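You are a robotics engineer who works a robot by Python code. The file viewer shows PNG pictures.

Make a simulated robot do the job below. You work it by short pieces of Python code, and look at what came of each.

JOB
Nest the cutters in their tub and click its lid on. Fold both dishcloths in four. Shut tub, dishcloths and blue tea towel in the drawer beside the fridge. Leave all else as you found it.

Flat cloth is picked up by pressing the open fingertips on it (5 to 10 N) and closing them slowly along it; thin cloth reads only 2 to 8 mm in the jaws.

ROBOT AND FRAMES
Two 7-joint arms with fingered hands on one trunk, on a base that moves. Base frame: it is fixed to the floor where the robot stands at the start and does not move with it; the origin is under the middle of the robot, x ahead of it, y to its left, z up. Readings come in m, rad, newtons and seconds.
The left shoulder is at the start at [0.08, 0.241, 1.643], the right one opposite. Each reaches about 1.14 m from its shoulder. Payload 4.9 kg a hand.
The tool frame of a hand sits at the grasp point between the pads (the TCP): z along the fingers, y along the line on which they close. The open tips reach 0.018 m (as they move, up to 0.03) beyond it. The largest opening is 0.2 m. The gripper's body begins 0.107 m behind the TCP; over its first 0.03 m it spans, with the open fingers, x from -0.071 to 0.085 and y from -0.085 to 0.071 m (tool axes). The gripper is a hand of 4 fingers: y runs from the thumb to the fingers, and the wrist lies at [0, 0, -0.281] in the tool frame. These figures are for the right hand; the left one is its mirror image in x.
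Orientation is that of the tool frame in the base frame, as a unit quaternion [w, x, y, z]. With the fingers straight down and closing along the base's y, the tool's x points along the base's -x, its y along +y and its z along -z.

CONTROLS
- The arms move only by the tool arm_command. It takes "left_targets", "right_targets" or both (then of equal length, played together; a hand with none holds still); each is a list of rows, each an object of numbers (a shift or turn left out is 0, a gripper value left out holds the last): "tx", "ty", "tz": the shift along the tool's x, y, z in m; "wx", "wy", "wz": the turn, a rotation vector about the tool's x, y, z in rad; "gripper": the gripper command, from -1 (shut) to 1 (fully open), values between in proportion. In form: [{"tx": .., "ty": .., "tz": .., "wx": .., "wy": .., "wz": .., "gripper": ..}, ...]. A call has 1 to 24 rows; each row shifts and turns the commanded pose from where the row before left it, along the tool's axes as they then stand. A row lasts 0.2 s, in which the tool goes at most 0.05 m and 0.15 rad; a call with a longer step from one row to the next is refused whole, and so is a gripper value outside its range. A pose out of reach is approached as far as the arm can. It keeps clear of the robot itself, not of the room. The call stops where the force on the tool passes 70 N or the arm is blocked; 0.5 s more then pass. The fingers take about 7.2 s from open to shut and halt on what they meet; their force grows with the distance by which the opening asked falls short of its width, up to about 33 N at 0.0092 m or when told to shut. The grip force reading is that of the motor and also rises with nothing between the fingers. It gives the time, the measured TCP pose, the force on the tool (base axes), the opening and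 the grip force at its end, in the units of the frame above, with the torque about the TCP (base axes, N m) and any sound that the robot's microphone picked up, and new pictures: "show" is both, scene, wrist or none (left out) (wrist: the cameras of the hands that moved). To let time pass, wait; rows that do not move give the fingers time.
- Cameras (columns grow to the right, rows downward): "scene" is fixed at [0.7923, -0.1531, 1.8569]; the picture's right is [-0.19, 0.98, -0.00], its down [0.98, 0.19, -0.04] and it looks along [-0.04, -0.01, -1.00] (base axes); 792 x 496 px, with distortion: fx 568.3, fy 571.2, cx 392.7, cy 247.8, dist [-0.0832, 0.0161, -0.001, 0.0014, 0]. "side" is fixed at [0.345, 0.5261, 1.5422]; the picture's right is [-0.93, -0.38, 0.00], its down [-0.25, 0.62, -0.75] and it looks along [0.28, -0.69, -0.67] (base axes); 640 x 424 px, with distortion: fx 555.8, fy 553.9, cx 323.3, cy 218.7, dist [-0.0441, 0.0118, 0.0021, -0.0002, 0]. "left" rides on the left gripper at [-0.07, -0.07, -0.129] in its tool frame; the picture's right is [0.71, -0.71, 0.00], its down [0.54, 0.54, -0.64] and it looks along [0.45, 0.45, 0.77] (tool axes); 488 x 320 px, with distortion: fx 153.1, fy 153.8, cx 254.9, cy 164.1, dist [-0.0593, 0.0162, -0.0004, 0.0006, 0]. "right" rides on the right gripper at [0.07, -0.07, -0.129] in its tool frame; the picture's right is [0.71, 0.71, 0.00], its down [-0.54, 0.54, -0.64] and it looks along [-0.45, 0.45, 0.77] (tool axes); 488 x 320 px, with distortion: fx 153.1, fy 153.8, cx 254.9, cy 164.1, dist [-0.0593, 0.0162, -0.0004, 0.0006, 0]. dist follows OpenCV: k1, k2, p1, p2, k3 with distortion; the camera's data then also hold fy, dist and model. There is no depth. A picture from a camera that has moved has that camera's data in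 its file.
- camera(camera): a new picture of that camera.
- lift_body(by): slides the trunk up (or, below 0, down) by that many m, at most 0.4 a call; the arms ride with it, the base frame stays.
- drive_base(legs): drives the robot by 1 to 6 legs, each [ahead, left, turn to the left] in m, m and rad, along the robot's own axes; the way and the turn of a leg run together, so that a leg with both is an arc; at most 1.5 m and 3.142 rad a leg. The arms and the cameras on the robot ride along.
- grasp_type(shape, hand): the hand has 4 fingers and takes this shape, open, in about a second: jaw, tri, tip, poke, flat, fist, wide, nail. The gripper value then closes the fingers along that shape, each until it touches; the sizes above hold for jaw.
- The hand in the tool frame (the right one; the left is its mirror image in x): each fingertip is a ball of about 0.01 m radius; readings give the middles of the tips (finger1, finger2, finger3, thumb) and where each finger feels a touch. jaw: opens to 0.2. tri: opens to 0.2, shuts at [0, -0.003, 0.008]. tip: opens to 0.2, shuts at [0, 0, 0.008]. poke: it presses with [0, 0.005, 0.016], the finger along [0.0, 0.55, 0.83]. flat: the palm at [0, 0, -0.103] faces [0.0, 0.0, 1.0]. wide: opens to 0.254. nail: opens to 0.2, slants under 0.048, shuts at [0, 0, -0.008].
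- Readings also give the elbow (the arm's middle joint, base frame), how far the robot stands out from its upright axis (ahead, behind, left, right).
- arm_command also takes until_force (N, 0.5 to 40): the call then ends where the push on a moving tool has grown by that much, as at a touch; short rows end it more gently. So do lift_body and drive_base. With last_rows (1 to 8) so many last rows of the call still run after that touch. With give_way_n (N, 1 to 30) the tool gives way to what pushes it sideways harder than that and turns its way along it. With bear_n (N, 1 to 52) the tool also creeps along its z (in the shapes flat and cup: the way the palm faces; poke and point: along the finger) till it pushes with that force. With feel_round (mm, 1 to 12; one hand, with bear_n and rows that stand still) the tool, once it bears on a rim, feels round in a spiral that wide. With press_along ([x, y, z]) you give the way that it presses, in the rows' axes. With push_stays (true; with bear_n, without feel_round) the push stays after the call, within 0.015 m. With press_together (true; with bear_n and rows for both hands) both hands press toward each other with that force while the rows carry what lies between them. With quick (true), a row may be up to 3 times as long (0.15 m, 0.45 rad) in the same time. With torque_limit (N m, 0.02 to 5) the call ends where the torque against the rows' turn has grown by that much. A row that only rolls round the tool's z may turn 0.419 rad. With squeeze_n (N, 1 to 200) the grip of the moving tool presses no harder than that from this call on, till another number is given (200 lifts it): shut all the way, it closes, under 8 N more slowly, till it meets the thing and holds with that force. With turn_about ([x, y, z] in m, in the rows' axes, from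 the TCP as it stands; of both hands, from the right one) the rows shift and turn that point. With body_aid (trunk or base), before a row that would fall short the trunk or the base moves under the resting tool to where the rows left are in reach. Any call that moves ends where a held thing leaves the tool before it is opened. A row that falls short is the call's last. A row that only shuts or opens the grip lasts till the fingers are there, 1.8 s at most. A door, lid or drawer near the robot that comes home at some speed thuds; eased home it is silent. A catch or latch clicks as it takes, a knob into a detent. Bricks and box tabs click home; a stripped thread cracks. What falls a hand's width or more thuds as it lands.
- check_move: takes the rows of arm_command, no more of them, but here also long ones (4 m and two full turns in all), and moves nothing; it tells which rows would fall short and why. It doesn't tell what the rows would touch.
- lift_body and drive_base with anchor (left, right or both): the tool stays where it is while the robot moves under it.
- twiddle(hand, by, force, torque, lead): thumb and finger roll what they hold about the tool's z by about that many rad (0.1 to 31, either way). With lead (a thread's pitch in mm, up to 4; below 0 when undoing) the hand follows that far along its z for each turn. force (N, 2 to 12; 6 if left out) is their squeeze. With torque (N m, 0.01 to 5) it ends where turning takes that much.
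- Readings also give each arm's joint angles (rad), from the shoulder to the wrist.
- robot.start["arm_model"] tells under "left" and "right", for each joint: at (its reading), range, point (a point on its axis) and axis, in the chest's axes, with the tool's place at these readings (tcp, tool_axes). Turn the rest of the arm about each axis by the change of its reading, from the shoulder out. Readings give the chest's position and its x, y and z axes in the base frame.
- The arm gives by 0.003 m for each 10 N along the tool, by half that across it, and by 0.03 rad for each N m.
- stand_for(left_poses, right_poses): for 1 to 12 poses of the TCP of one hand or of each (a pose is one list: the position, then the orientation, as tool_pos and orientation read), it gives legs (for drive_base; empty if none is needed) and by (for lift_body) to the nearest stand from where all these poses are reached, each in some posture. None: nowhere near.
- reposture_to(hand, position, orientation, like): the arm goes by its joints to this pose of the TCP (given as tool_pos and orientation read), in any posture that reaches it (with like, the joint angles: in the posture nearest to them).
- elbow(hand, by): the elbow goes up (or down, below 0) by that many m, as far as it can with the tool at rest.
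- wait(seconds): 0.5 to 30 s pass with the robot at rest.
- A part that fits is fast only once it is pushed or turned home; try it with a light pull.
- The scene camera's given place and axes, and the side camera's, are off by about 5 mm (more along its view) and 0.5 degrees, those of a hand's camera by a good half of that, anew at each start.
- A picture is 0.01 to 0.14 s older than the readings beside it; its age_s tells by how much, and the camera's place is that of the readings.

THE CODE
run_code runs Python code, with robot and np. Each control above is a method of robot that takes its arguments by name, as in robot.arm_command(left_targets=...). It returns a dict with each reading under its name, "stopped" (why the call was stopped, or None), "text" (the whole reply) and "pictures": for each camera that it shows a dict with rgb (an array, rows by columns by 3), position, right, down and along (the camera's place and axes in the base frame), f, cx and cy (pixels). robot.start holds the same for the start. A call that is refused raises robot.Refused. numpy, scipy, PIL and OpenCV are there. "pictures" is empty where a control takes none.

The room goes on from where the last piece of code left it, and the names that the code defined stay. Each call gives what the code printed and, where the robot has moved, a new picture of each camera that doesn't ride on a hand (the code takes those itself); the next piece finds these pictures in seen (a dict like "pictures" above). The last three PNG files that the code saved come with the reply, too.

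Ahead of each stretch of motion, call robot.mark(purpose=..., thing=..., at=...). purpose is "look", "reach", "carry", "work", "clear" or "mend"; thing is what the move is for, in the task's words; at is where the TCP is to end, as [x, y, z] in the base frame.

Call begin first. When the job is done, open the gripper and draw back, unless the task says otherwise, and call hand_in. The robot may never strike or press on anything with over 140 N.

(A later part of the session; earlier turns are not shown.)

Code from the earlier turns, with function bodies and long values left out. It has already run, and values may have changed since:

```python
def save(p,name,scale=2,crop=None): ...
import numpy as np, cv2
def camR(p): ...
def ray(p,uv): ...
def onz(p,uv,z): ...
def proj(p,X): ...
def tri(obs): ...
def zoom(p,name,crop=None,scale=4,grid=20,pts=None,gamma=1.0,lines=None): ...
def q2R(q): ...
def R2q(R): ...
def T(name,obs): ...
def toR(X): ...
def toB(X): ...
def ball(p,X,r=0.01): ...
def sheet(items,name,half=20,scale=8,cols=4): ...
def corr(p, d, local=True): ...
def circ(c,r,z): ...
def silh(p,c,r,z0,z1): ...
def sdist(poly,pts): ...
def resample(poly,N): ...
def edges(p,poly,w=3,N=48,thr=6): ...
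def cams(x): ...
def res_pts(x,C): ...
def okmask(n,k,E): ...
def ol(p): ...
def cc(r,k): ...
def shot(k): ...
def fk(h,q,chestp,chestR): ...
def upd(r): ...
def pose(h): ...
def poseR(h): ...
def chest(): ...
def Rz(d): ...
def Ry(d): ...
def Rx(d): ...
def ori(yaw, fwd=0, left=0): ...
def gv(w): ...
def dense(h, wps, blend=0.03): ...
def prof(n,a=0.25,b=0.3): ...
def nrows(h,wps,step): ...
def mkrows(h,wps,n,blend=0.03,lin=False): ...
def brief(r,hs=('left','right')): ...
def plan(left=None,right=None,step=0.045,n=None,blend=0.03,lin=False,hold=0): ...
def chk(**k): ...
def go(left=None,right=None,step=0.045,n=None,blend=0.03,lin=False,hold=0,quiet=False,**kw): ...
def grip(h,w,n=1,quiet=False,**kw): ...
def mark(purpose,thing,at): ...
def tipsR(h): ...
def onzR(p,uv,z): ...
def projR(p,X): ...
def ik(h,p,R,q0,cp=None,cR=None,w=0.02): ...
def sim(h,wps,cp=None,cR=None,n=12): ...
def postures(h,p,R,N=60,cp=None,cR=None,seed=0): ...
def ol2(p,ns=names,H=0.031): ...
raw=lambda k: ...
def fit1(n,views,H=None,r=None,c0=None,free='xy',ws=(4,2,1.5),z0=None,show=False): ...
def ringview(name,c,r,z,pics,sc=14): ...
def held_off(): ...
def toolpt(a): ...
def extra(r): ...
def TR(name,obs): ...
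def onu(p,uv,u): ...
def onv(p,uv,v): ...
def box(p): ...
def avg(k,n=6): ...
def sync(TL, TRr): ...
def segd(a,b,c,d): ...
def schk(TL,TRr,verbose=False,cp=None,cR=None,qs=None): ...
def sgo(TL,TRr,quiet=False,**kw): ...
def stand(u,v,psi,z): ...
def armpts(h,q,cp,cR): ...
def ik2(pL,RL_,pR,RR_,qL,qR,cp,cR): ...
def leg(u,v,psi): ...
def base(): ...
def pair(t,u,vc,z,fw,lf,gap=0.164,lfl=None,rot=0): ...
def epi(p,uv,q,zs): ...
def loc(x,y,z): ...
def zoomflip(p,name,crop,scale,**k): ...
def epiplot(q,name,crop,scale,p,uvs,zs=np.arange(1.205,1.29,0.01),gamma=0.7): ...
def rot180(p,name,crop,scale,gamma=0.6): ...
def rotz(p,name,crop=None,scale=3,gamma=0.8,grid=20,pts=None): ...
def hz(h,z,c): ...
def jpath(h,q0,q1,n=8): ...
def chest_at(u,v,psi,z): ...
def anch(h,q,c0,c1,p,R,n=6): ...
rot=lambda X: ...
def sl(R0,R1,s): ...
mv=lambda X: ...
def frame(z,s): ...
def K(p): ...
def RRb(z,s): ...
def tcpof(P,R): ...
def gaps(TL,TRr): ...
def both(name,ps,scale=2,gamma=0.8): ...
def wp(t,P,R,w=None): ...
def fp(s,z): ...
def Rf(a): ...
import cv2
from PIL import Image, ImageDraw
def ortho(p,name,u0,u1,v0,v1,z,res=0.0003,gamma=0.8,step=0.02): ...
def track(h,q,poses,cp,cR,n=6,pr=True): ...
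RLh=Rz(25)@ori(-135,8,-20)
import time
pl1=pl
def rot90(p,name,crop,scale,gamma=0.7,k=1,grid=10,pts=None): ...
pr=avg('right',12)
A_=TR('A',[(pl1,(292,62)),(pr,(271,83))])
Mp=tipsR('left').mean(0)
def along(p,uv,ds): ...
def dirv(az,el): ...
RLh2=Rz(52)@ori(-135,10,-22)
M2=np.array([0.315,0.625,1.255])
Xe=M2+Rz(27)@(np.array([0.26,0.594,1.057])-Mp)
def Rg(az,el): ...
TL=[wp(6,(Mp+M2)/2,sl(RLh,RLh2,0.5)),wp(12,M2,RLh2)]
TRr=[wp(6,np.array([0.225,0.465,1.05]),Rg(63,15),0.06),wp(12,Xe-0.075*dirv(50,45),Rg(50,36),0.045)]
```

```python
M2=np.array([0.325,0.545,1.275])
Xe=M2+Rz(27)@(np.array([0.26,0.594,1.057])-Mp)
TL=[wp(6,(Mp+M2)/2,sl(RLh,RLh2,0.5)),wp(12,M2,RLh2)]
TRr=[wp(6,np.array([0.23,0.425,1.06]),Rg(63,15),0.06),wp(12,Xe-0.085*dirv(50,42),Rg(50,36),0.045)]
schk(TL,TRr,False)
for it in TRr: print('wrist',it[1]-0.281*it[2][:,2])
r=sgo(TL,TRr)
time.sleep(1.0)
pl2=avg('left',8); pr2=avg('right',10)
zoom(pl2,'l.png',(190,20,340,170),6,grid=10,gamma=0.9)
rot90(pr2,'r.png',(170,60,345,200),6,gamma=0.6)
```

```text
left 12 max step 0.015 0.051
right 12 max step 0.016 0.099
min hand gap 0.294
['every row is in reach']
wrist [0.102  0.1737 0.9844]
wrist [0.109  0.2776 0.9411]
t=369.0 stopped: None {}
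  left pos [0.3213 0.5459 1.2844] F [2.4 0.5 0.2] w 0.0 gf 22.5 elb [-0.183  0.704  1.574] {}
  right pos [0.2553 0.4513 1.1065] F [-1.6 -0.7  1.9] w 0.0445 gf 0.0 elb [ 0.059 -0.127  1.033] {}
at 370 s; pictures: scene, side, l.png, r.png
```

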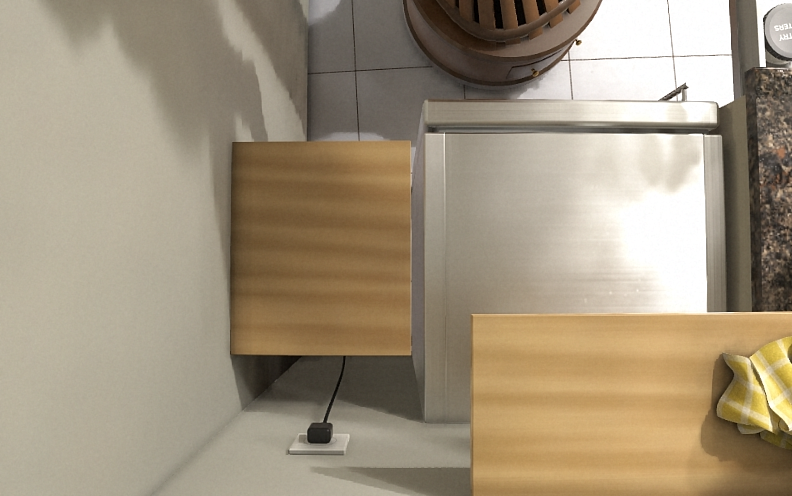

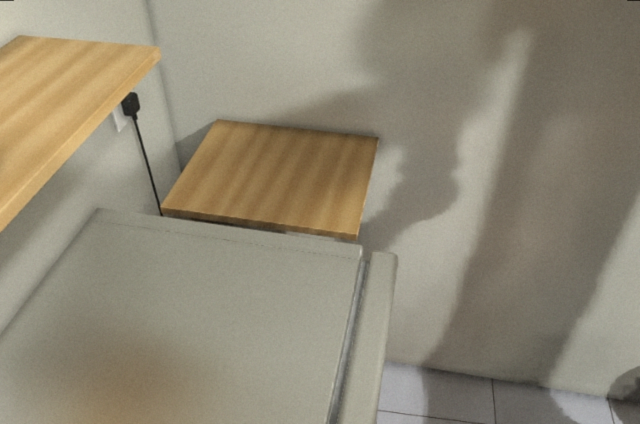

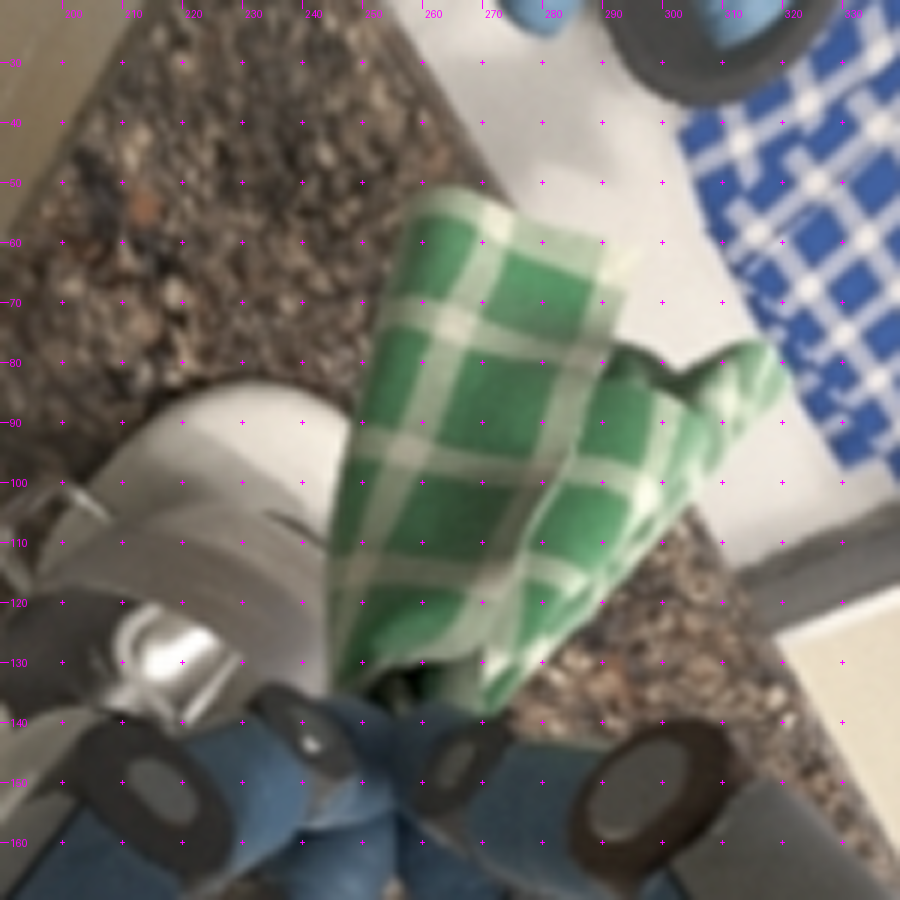

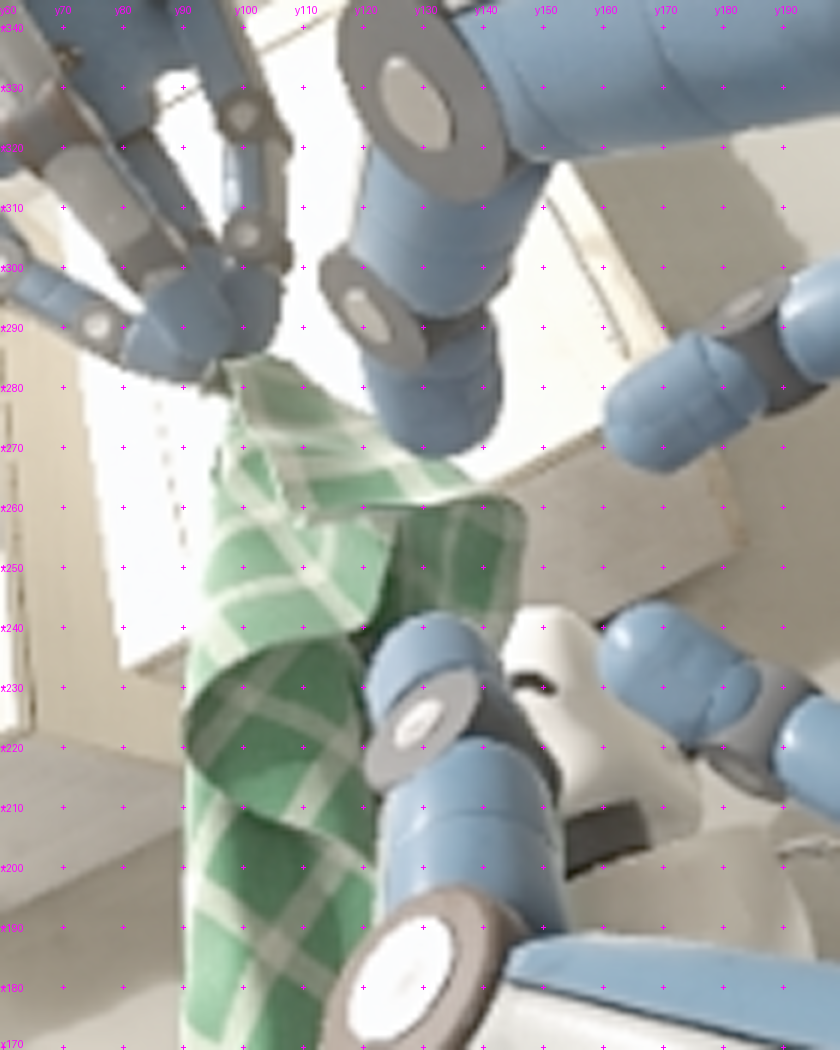

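```python
M2a=tipsR('left').mean(0); print(M2a)
A2=TR('A',[(pl2,(296,61)),(pr2,(257,108))])
A2b=TR('A s1',[(pl2,(272,55)),(pr2,(261,131))])
A2c=TR('A wrap',[(pl2,(259,52)),(pr2,(260,146))])
print('pred A',M2a+Rz(27)@(A_-Mp))
# carry earlier right picture with the cloth
def carry(p,M0,M1,dyaw):
    q=dict(p); Rr=Rz(dyaw)
    q['position']=toB(M1+Rr@(toR(p['position'])-M0))
    for k in ('right','down','along'): q[k]=Rr@np.array(p[k])
    return q
prc=carry(pr,Mp,M2a,27)
TR('A chk',[(prc,(271,83)),(pr2,(257,108)),(pl2,(296,61))])
B2=TR('B',[(prc,(264.5,101.5)),(pr2,(240,121))])
print(np.linalg.norm(B2-M2a),projR(pl2,B2))
for nm,uv in (('B',(240,121)),('Bwrap',(224,91)),('Bs1',(235,101))):
    print(nm)
    for X in along(pr2,uv,np.arange(0.2,0.30,0.0125)):
        X=X.ravel(); print('  ',np.round(X,3),round(np.linalg.norm(X-M2a),3),np.round(projR(pl2,X),0),np.round(projR(prc,X),0))
print(tipsR('right'))
```

```text
[0.3259 0.5452 1.2769]
A [0.2791 0.5114 1.1553] [array([1.8, 1.2]), array([0.5, 2. ])]
A s1 [0.3004 0.4864 1.1592] [array([1.2, 1.1]), array([0.6, 1.3])]
A wrap [0.3151 0.4709 1.1551] [array([0.1, 0.1]), array([0. , 0.1])]
pred A [0.2817 0.5059 1.1583]
A chk [0.2809 0.5118 1.1572] [array([-0.5, -1.2]), array([1. , 2.2]), array([0.5, 2.8])]
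B [0.3171 0.5197 1.1464] [array([-0.6,  0.4]), array([ 0.8, -0.5])]
0.1332710409270608 [279.8511  81.7505]
B
   [0.28  0.504 1.124] 0.165 [299.  51.] [252.  80.]
   [0.29  0.508 1.13 ] 0.156 [293.  59.] [255.  87.]
   [0.3   0.512 1.135] 0.148 [288.  68.] [258.  93.]
   [0.311 0.517 1.141] 0.14 [283.  76.] [261.  98.]
   [0.321 0.521 1.147] 0.133 [278.  84.] [264. 104.]
   [0.331 0.525 1.153] 0.126 [274.  91.] [267. 109.]
   [0.341 0.529 1.158] 0.121 [269.  99.] [269. 114.]
   [0.352 0.534 1.164] 0.116 [265. 105.] [272. 119.]
Bwrap
   [0.266 0.539 1.115] 0.173 [321.  65.] [250.  73.]
   [0.275 0.545 1.12 ] 0.165 [316.  74.] [253.  78.]
   [0.284 0.552 1.125] 0.157 [312.  83.] [256.  83.]
   [0.294 0.558 1.13 ] 0.151 [308.  91.] [259.  88.]
   [0.303 0.565 1.136] 0.144 [304.  99.] [261.  93.]
   [0.312 0.571 1.141] 0.139 [300. 106.] [263.  97.]
   [0.322 0.578 1.146] 0.135 [297. 113.] [266. 102.]
   [0.331 0.584 1.151] 0.132 [293. 120.] [268. 106.]
Bs1
   [0.269 0.525 1.124] 0.164 [313.  60.] [254.  74.]
   [0.278 0.531 1.13 ] 0.155 [308.  69.] [257.  80.]
   [0.288 0.537 1.136] 0.147 [304.  78.] [260.  86.]
   [0.298 0.542 1.141] 0.139 [299.  86.] [263.  91.]
   [0.307 0.548 1.147] 0.131 [295.  94.] [266.  96.]
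   [0.317 0.553 1.153] 0.125 [291. 102.] [268. 100.]
   [0.326 0.559 1.159] 0.119 [287. 109.] [271. 105.]
   [0.336 0.565 1.164] 0.115 [283. 116.] [273. 109.]
[[0.2343 0.4602 1.1292]
 [0.2675 0.432  1.1282]
 [0.2852 0.4522 1.0924]
 [0.2508 0.4811 1.0933]]
at 370 s; pictures: none, as the robot has not moved
```

```python
nv=dirv(39,0); tv=dirv(-51,0)
def tn(X): X=np.asarray(X); return np.round([X@tv,X@nv,X[2]],4)
def fromtn(t,n,z): return t*tv+n*nv+np.array([0,0,z])
for nm,X in (('A',A2),('As1',A2b),('Aw',A2c),('B',B2),('M',M2a),('tips',tipsR('right').mean(0))): print(nm,tn(X))
tA,tB=tn(A2)[0],tn(B2)[0]; nB=tn(B2)[1]
t0=(tA+tB)/2
Rgg=Rg(43,38)
TRr=[wp(4,fromtn(t0,nB-0.035,1.128),Rg(45,37),0.046),wp(8,fromtn(t0,nB-0.003,1.143),Rgg,0.046)]
schk(None,TRr,False)
r=sgo(None,TRr)
time.sleep(0.5)
print([tn(x) for x in tipsR('right')])
pl3=avg('left',6); pr3=avg('right',8)
zoom(pl3,'l.png',(200,10,360,160),6,grid=10,gamma=0.9)
rot90(pr3,'r.png',(180,80,335,215),7,gamma=0.6)
```

```text
A [-0.2218  0.5388  1.1553]
As1 [-0.189   0.5395  1.1592]
Aw [-0.1677  0.5412  1.1551]
B [-0.2043  0.5735  1.1464]
M [-0.2186  0.5963  1.2769]
tips [-0.1914  0.4888  1.1108]
right 8 max step 0.018 0.029
['every row is in reach']
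t=372.7 stopped: None {}
  right pos [0.3023 0.5187 1.1374] F [-1.1  0.   1.3] w 0.0454 gf 0.0 elb [ 0.087 -0.041  1.041] {}
[array([-0.234 ,  0.5522,  1.1599]), array([-0.1906,  0.5553,  1.1589]), array([-0.1911,  0.5833,  1.1227]), array([-0.2381,  0.5796,  1.1241])]
at 373 s; pictures: scene, side, l.png, r.png
```

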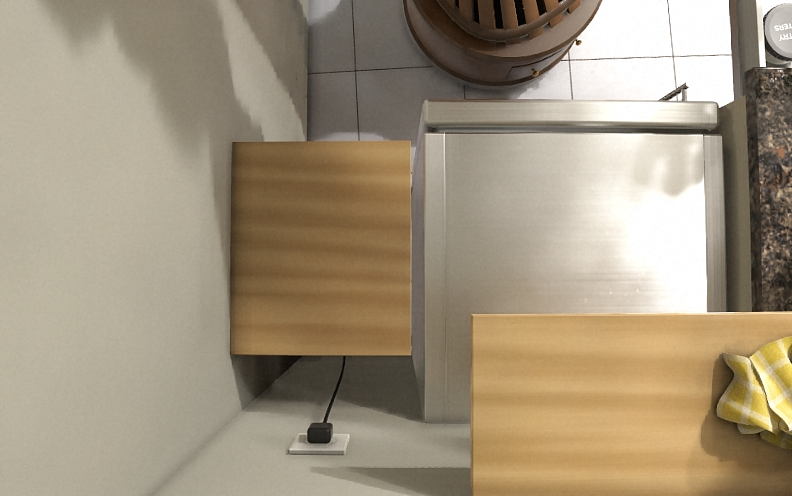

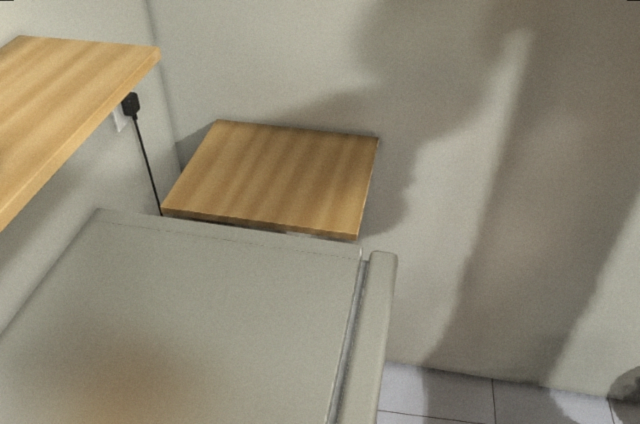

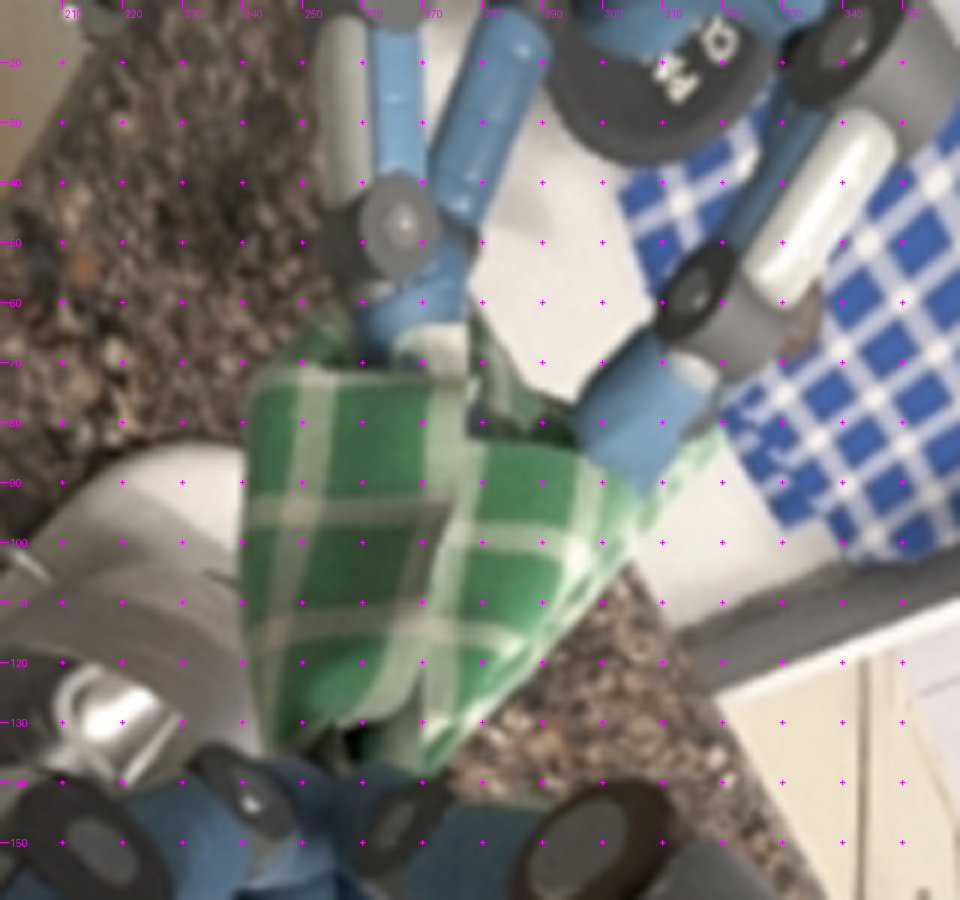

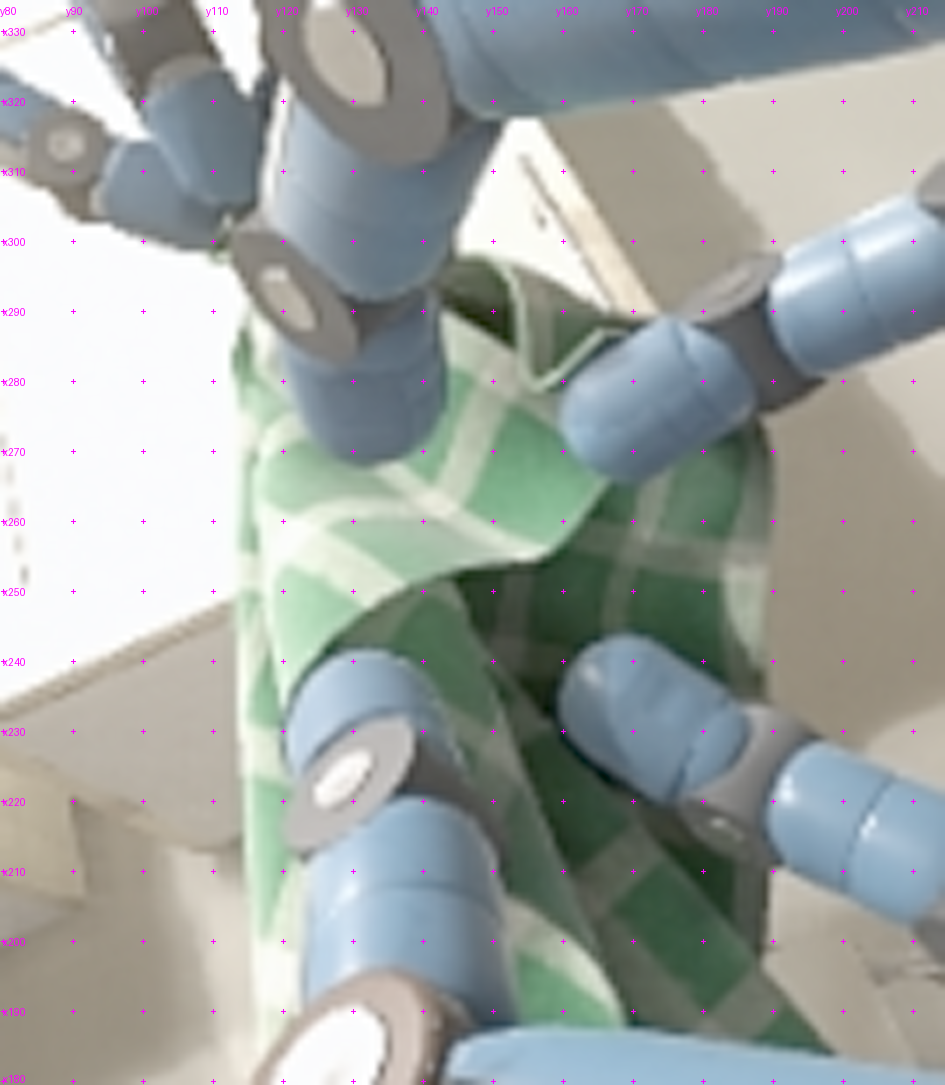

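```python
Rgr=Rg(43,36)@Rz(-20)
TRr=[wp(4,fromtn(t0,nB-0.043,1.141),sl(Rgg,Rgr,0.55),0.05),wp(7,fromtn(t0,nB-0.043,1.154),Rgr,0.056)]
schk(None,TRr,False)
r=sgo(None,TRr)
time.sleep(0.5)
print([tn(x) for x in tipsR('right')])
pl3=avg('left',6); pr3=avg('right',8)
zoom(pl3,'l.png',(200,10,360,160),6,grid=10,gamma=0.9)
rot90(pr3,'r.png',(180,80,335,215),7,gamma=0.6)
```

```text
right 7 max step 0.014 0.065
['every row is in reach']
t=374.5 stopped: None {}
  right pos [0.272  0.4931 1.1469] F [-1.9 -0.   1.9] w 0.0549 gf 0.1 elb [ 0.073 -0.076  1.035] {}
[array([-0.2458,  0.5159,  1.1636]), array([-0.1954,  0.5089,  1.1786]), array([-0.1798,  0.5401,  1.1394]), array([-0.2307,  0.5473,  1.1238])]
at 376 s; pictures: scene, side, l.png, r.png
```

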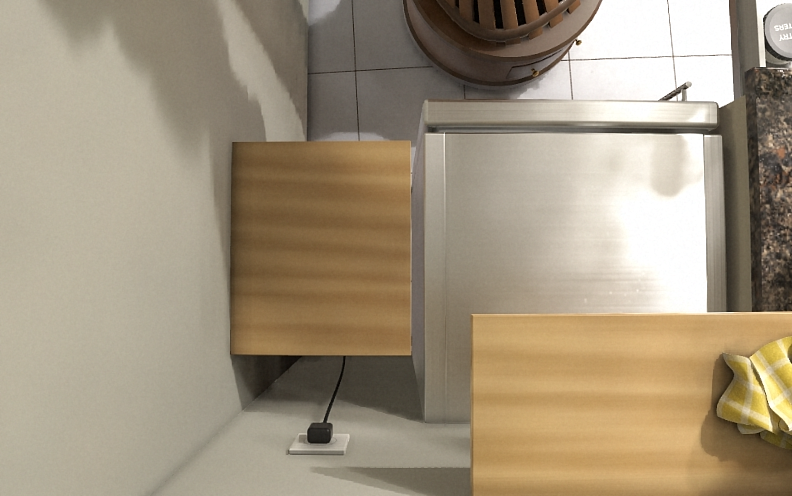

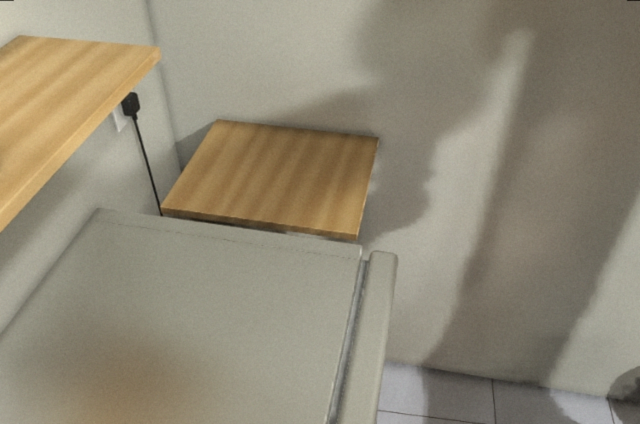

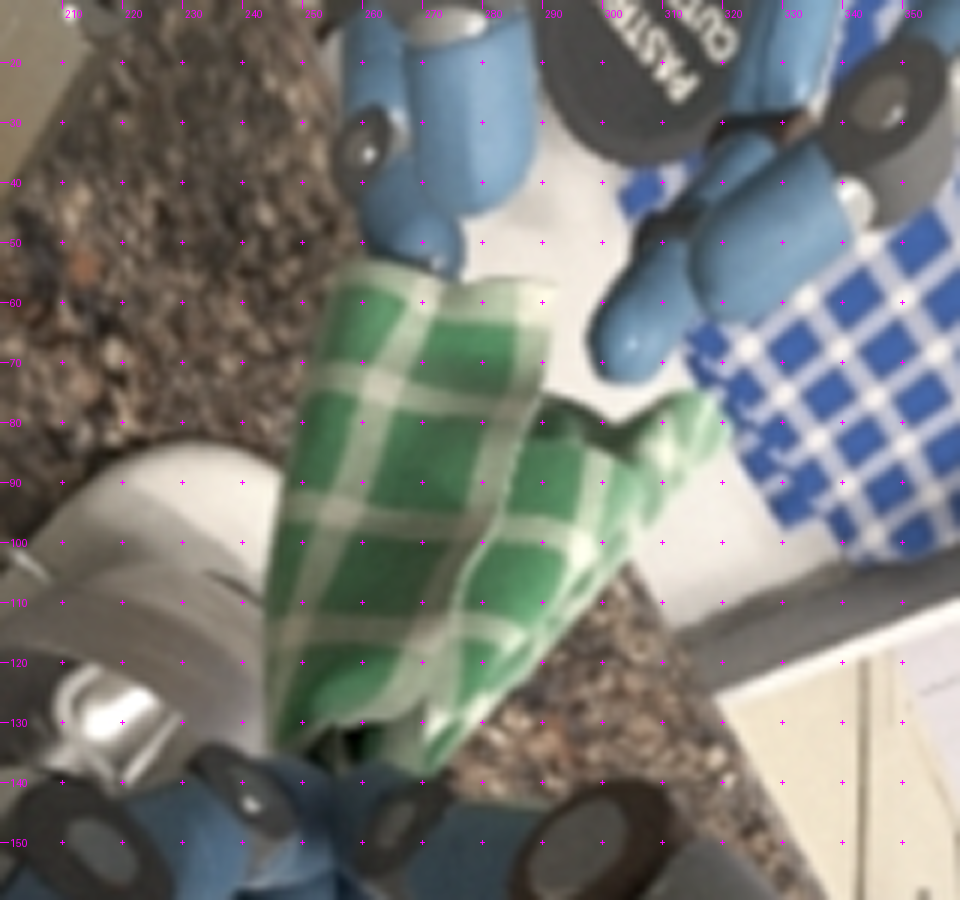

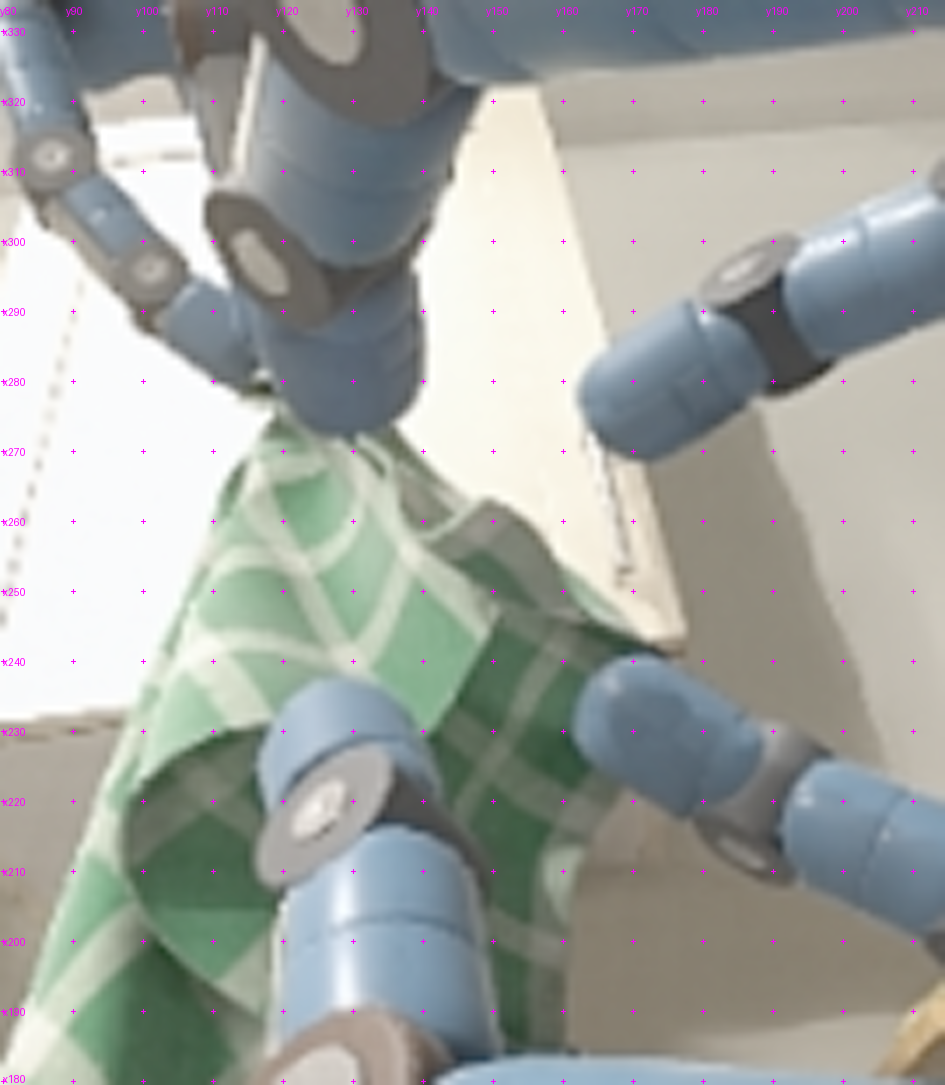

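```python
a=TR('A',[(pl3,(292,58)),(pr3,(257,139))]); print(tn(a))
a=TR('Awave',[(pl3,(281,56.5)),(pr3,(262.5,149))]); print(tn(a))
a=TR('As1',[(pl3,(270,56)),(pr3,(249,159))]); print(tn(a))
b=TR('B',[(pr2,(240,121)),(pr3,(229,140))]); print(tn(b))
print(projR(pr3,B2))
print([np.round(projR(pl3,x),0) for x in tipsR('right')])
```

```text
A [0.2809 0.5078 1.1595] [array([2.5, 3.5]), array([0. , 4.7])]
[-0.2179  0.5379  1.1595]
Awave [0.2873 0.4967 1.1727] [array([2. , 3.3]), array([0.3, 3.6])]
[-0.2052  0.5358  1.1727]
As1 [0.3027 0.4871 1.1623] [array([1.4, 2.6]), array([0.4, 2.8])]
[-0.1881  0.5418  1.1623]
B [0.3106 0.5166 1.1414] [array([ 0.2, -0.1]), array([-0.3,  0.1])]
[-0.2061  0.5665  1.1414]
[229.1646 137.954 ]
[array([324.,  49.]), array([280.,  31.]), array([271.,  51.]), array([306.,  64.])]
at 376 s; pictures: none, as the robot has not moved
```

```python
t1=-0.216
Ra=Rg(43,27)@Rz(-20); Rb=Rg(43,38)@Rz(-20)
TRr=[wp(3,fromtn(t1,0.536,1.1595),Ra,0.062),wp(7,fromtn(t1,0.561,1.1595),Ra,0.062),wp(11,fromtn(t1,0.577,1.163),Rb,0.056)]
schk(None,TRr,False)
r=sgo(None,TRr)
time.sleep(0.5)
print([tn(x) for x in tipsR('right')])
pl3=avg('left',6); pr3=avg('right',8)
zoom(pl3,'l.png',(200,10,360,160),6,grid=10,gamma=0.9)
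rot90(pr3,'r.png',(180,80,335,215),7,gamma=0.6)
```

```text
right 11 max step 0.008 0.075
['every row is in reach']
t=378.5 stopped: None {}
  right pos [0.3058 0.5255 1.1569] F [-2.3 -0.1  2.6] w 0.0515 gf 0.9 elb [ 0.089 -0.036  1.042] {}
[array([-0.2445,  0.5631,  1.172 ]), array([-0.2008,  0.5558,  1.1849]), array([-0.187 ,  0.585 ,  1.1507]), array([-0.2319,  0.5914,  1.1389])]
at 380 s; pictures: scene, side, l.png, r.png
```

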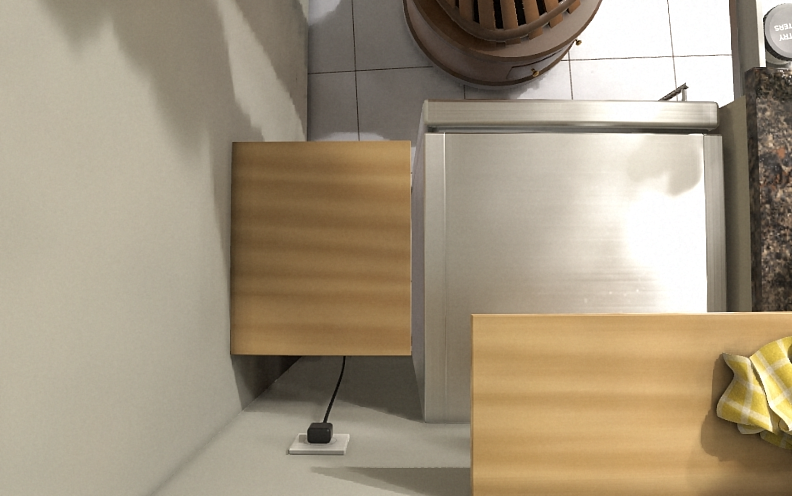

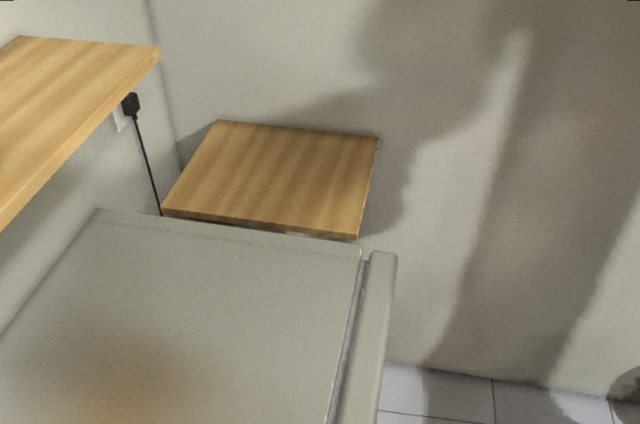

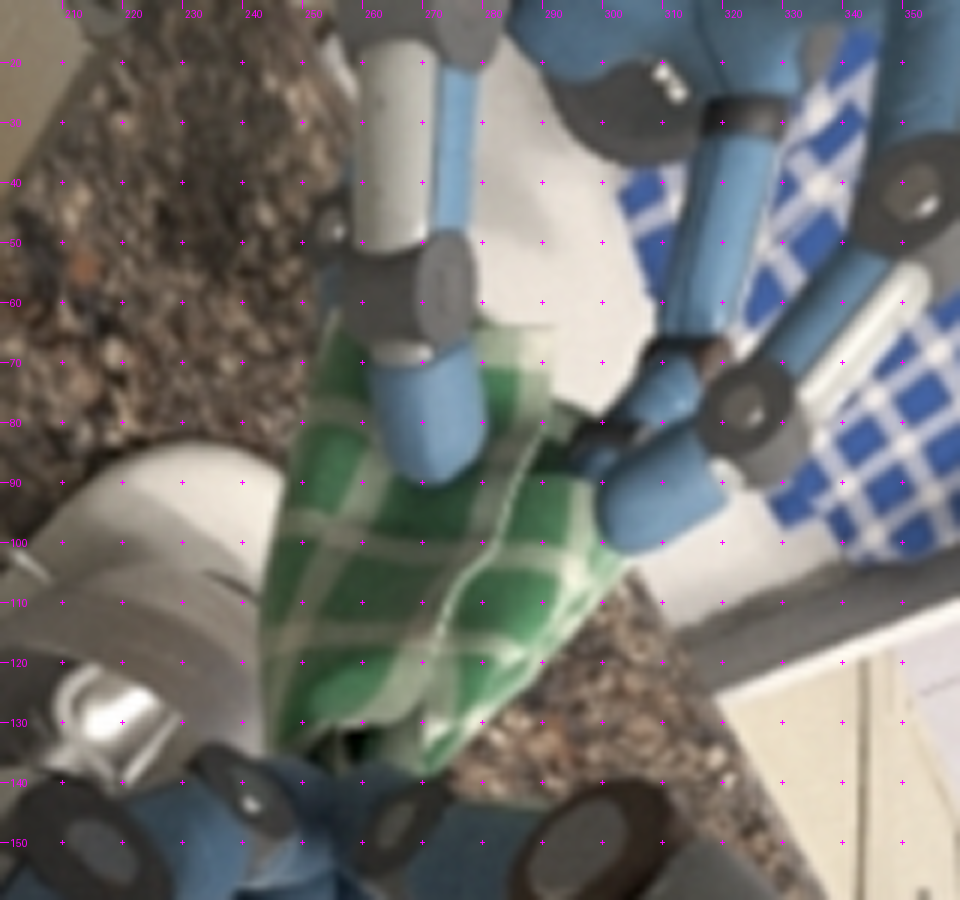

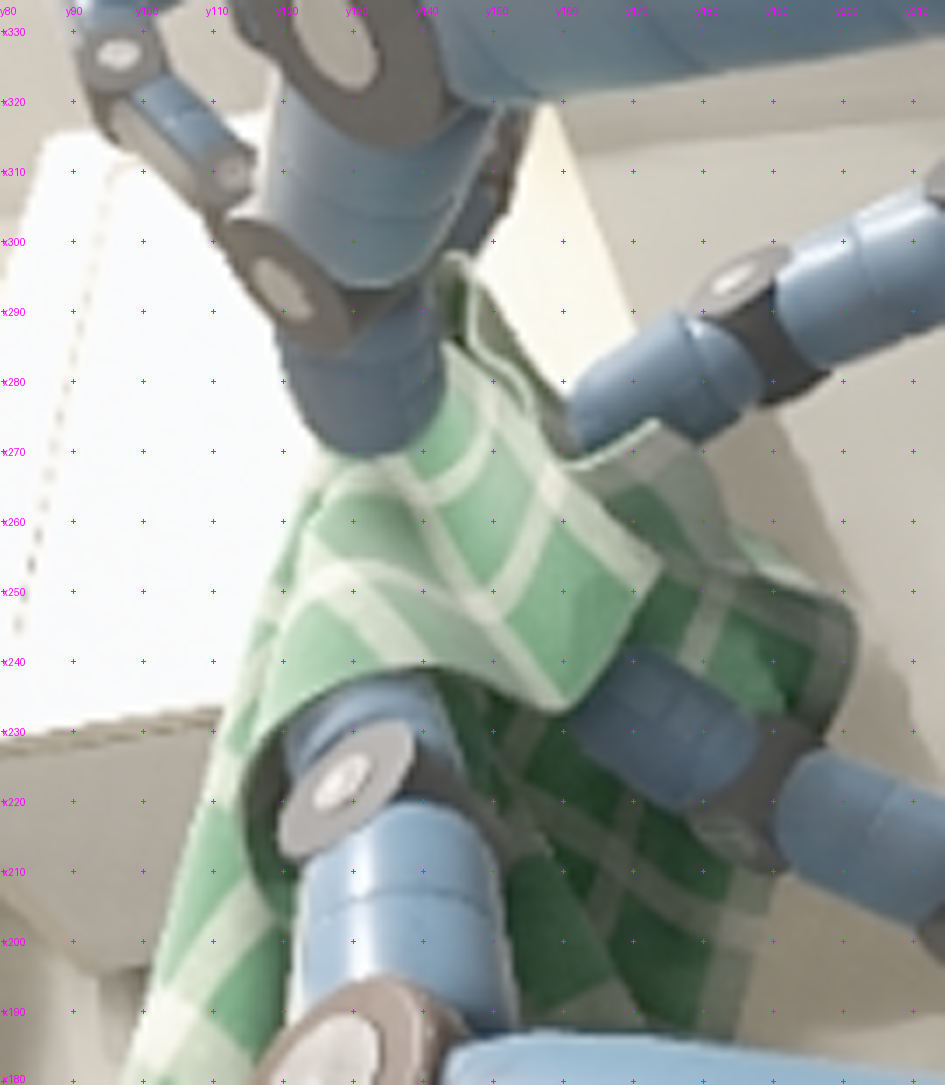

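```python
TRr=[wp(2,fromtn(-0.209,0.576,1.165),Rb,0.046)]
o=sync(None,TRr); rows=o['right'][0]
r=robot.arm_command(right_targets=rows+[dict(gripper=-1)],squeeze_n=22); upd(r); brief(r,('right',))
pl3=avg('left',6); pr3=avg('right',8)
zoom(pl3,'l.png',(200,10,360,160),6,grid=10,gamma=0.9)
rot90(pr3,'r.png',(180,80,335,215),7,gamma=0.6)
```

```text
t=381.4 stopped: None {}
  right pos [0.3093 0.5188 1.1581] F [-2.6 -0.5  2.2] w 0.034 gf 22.3 elb [ 0.088 -0.042  1.04 ] {}
at 384 s; pictures: scene, side, l.png, r.png
```

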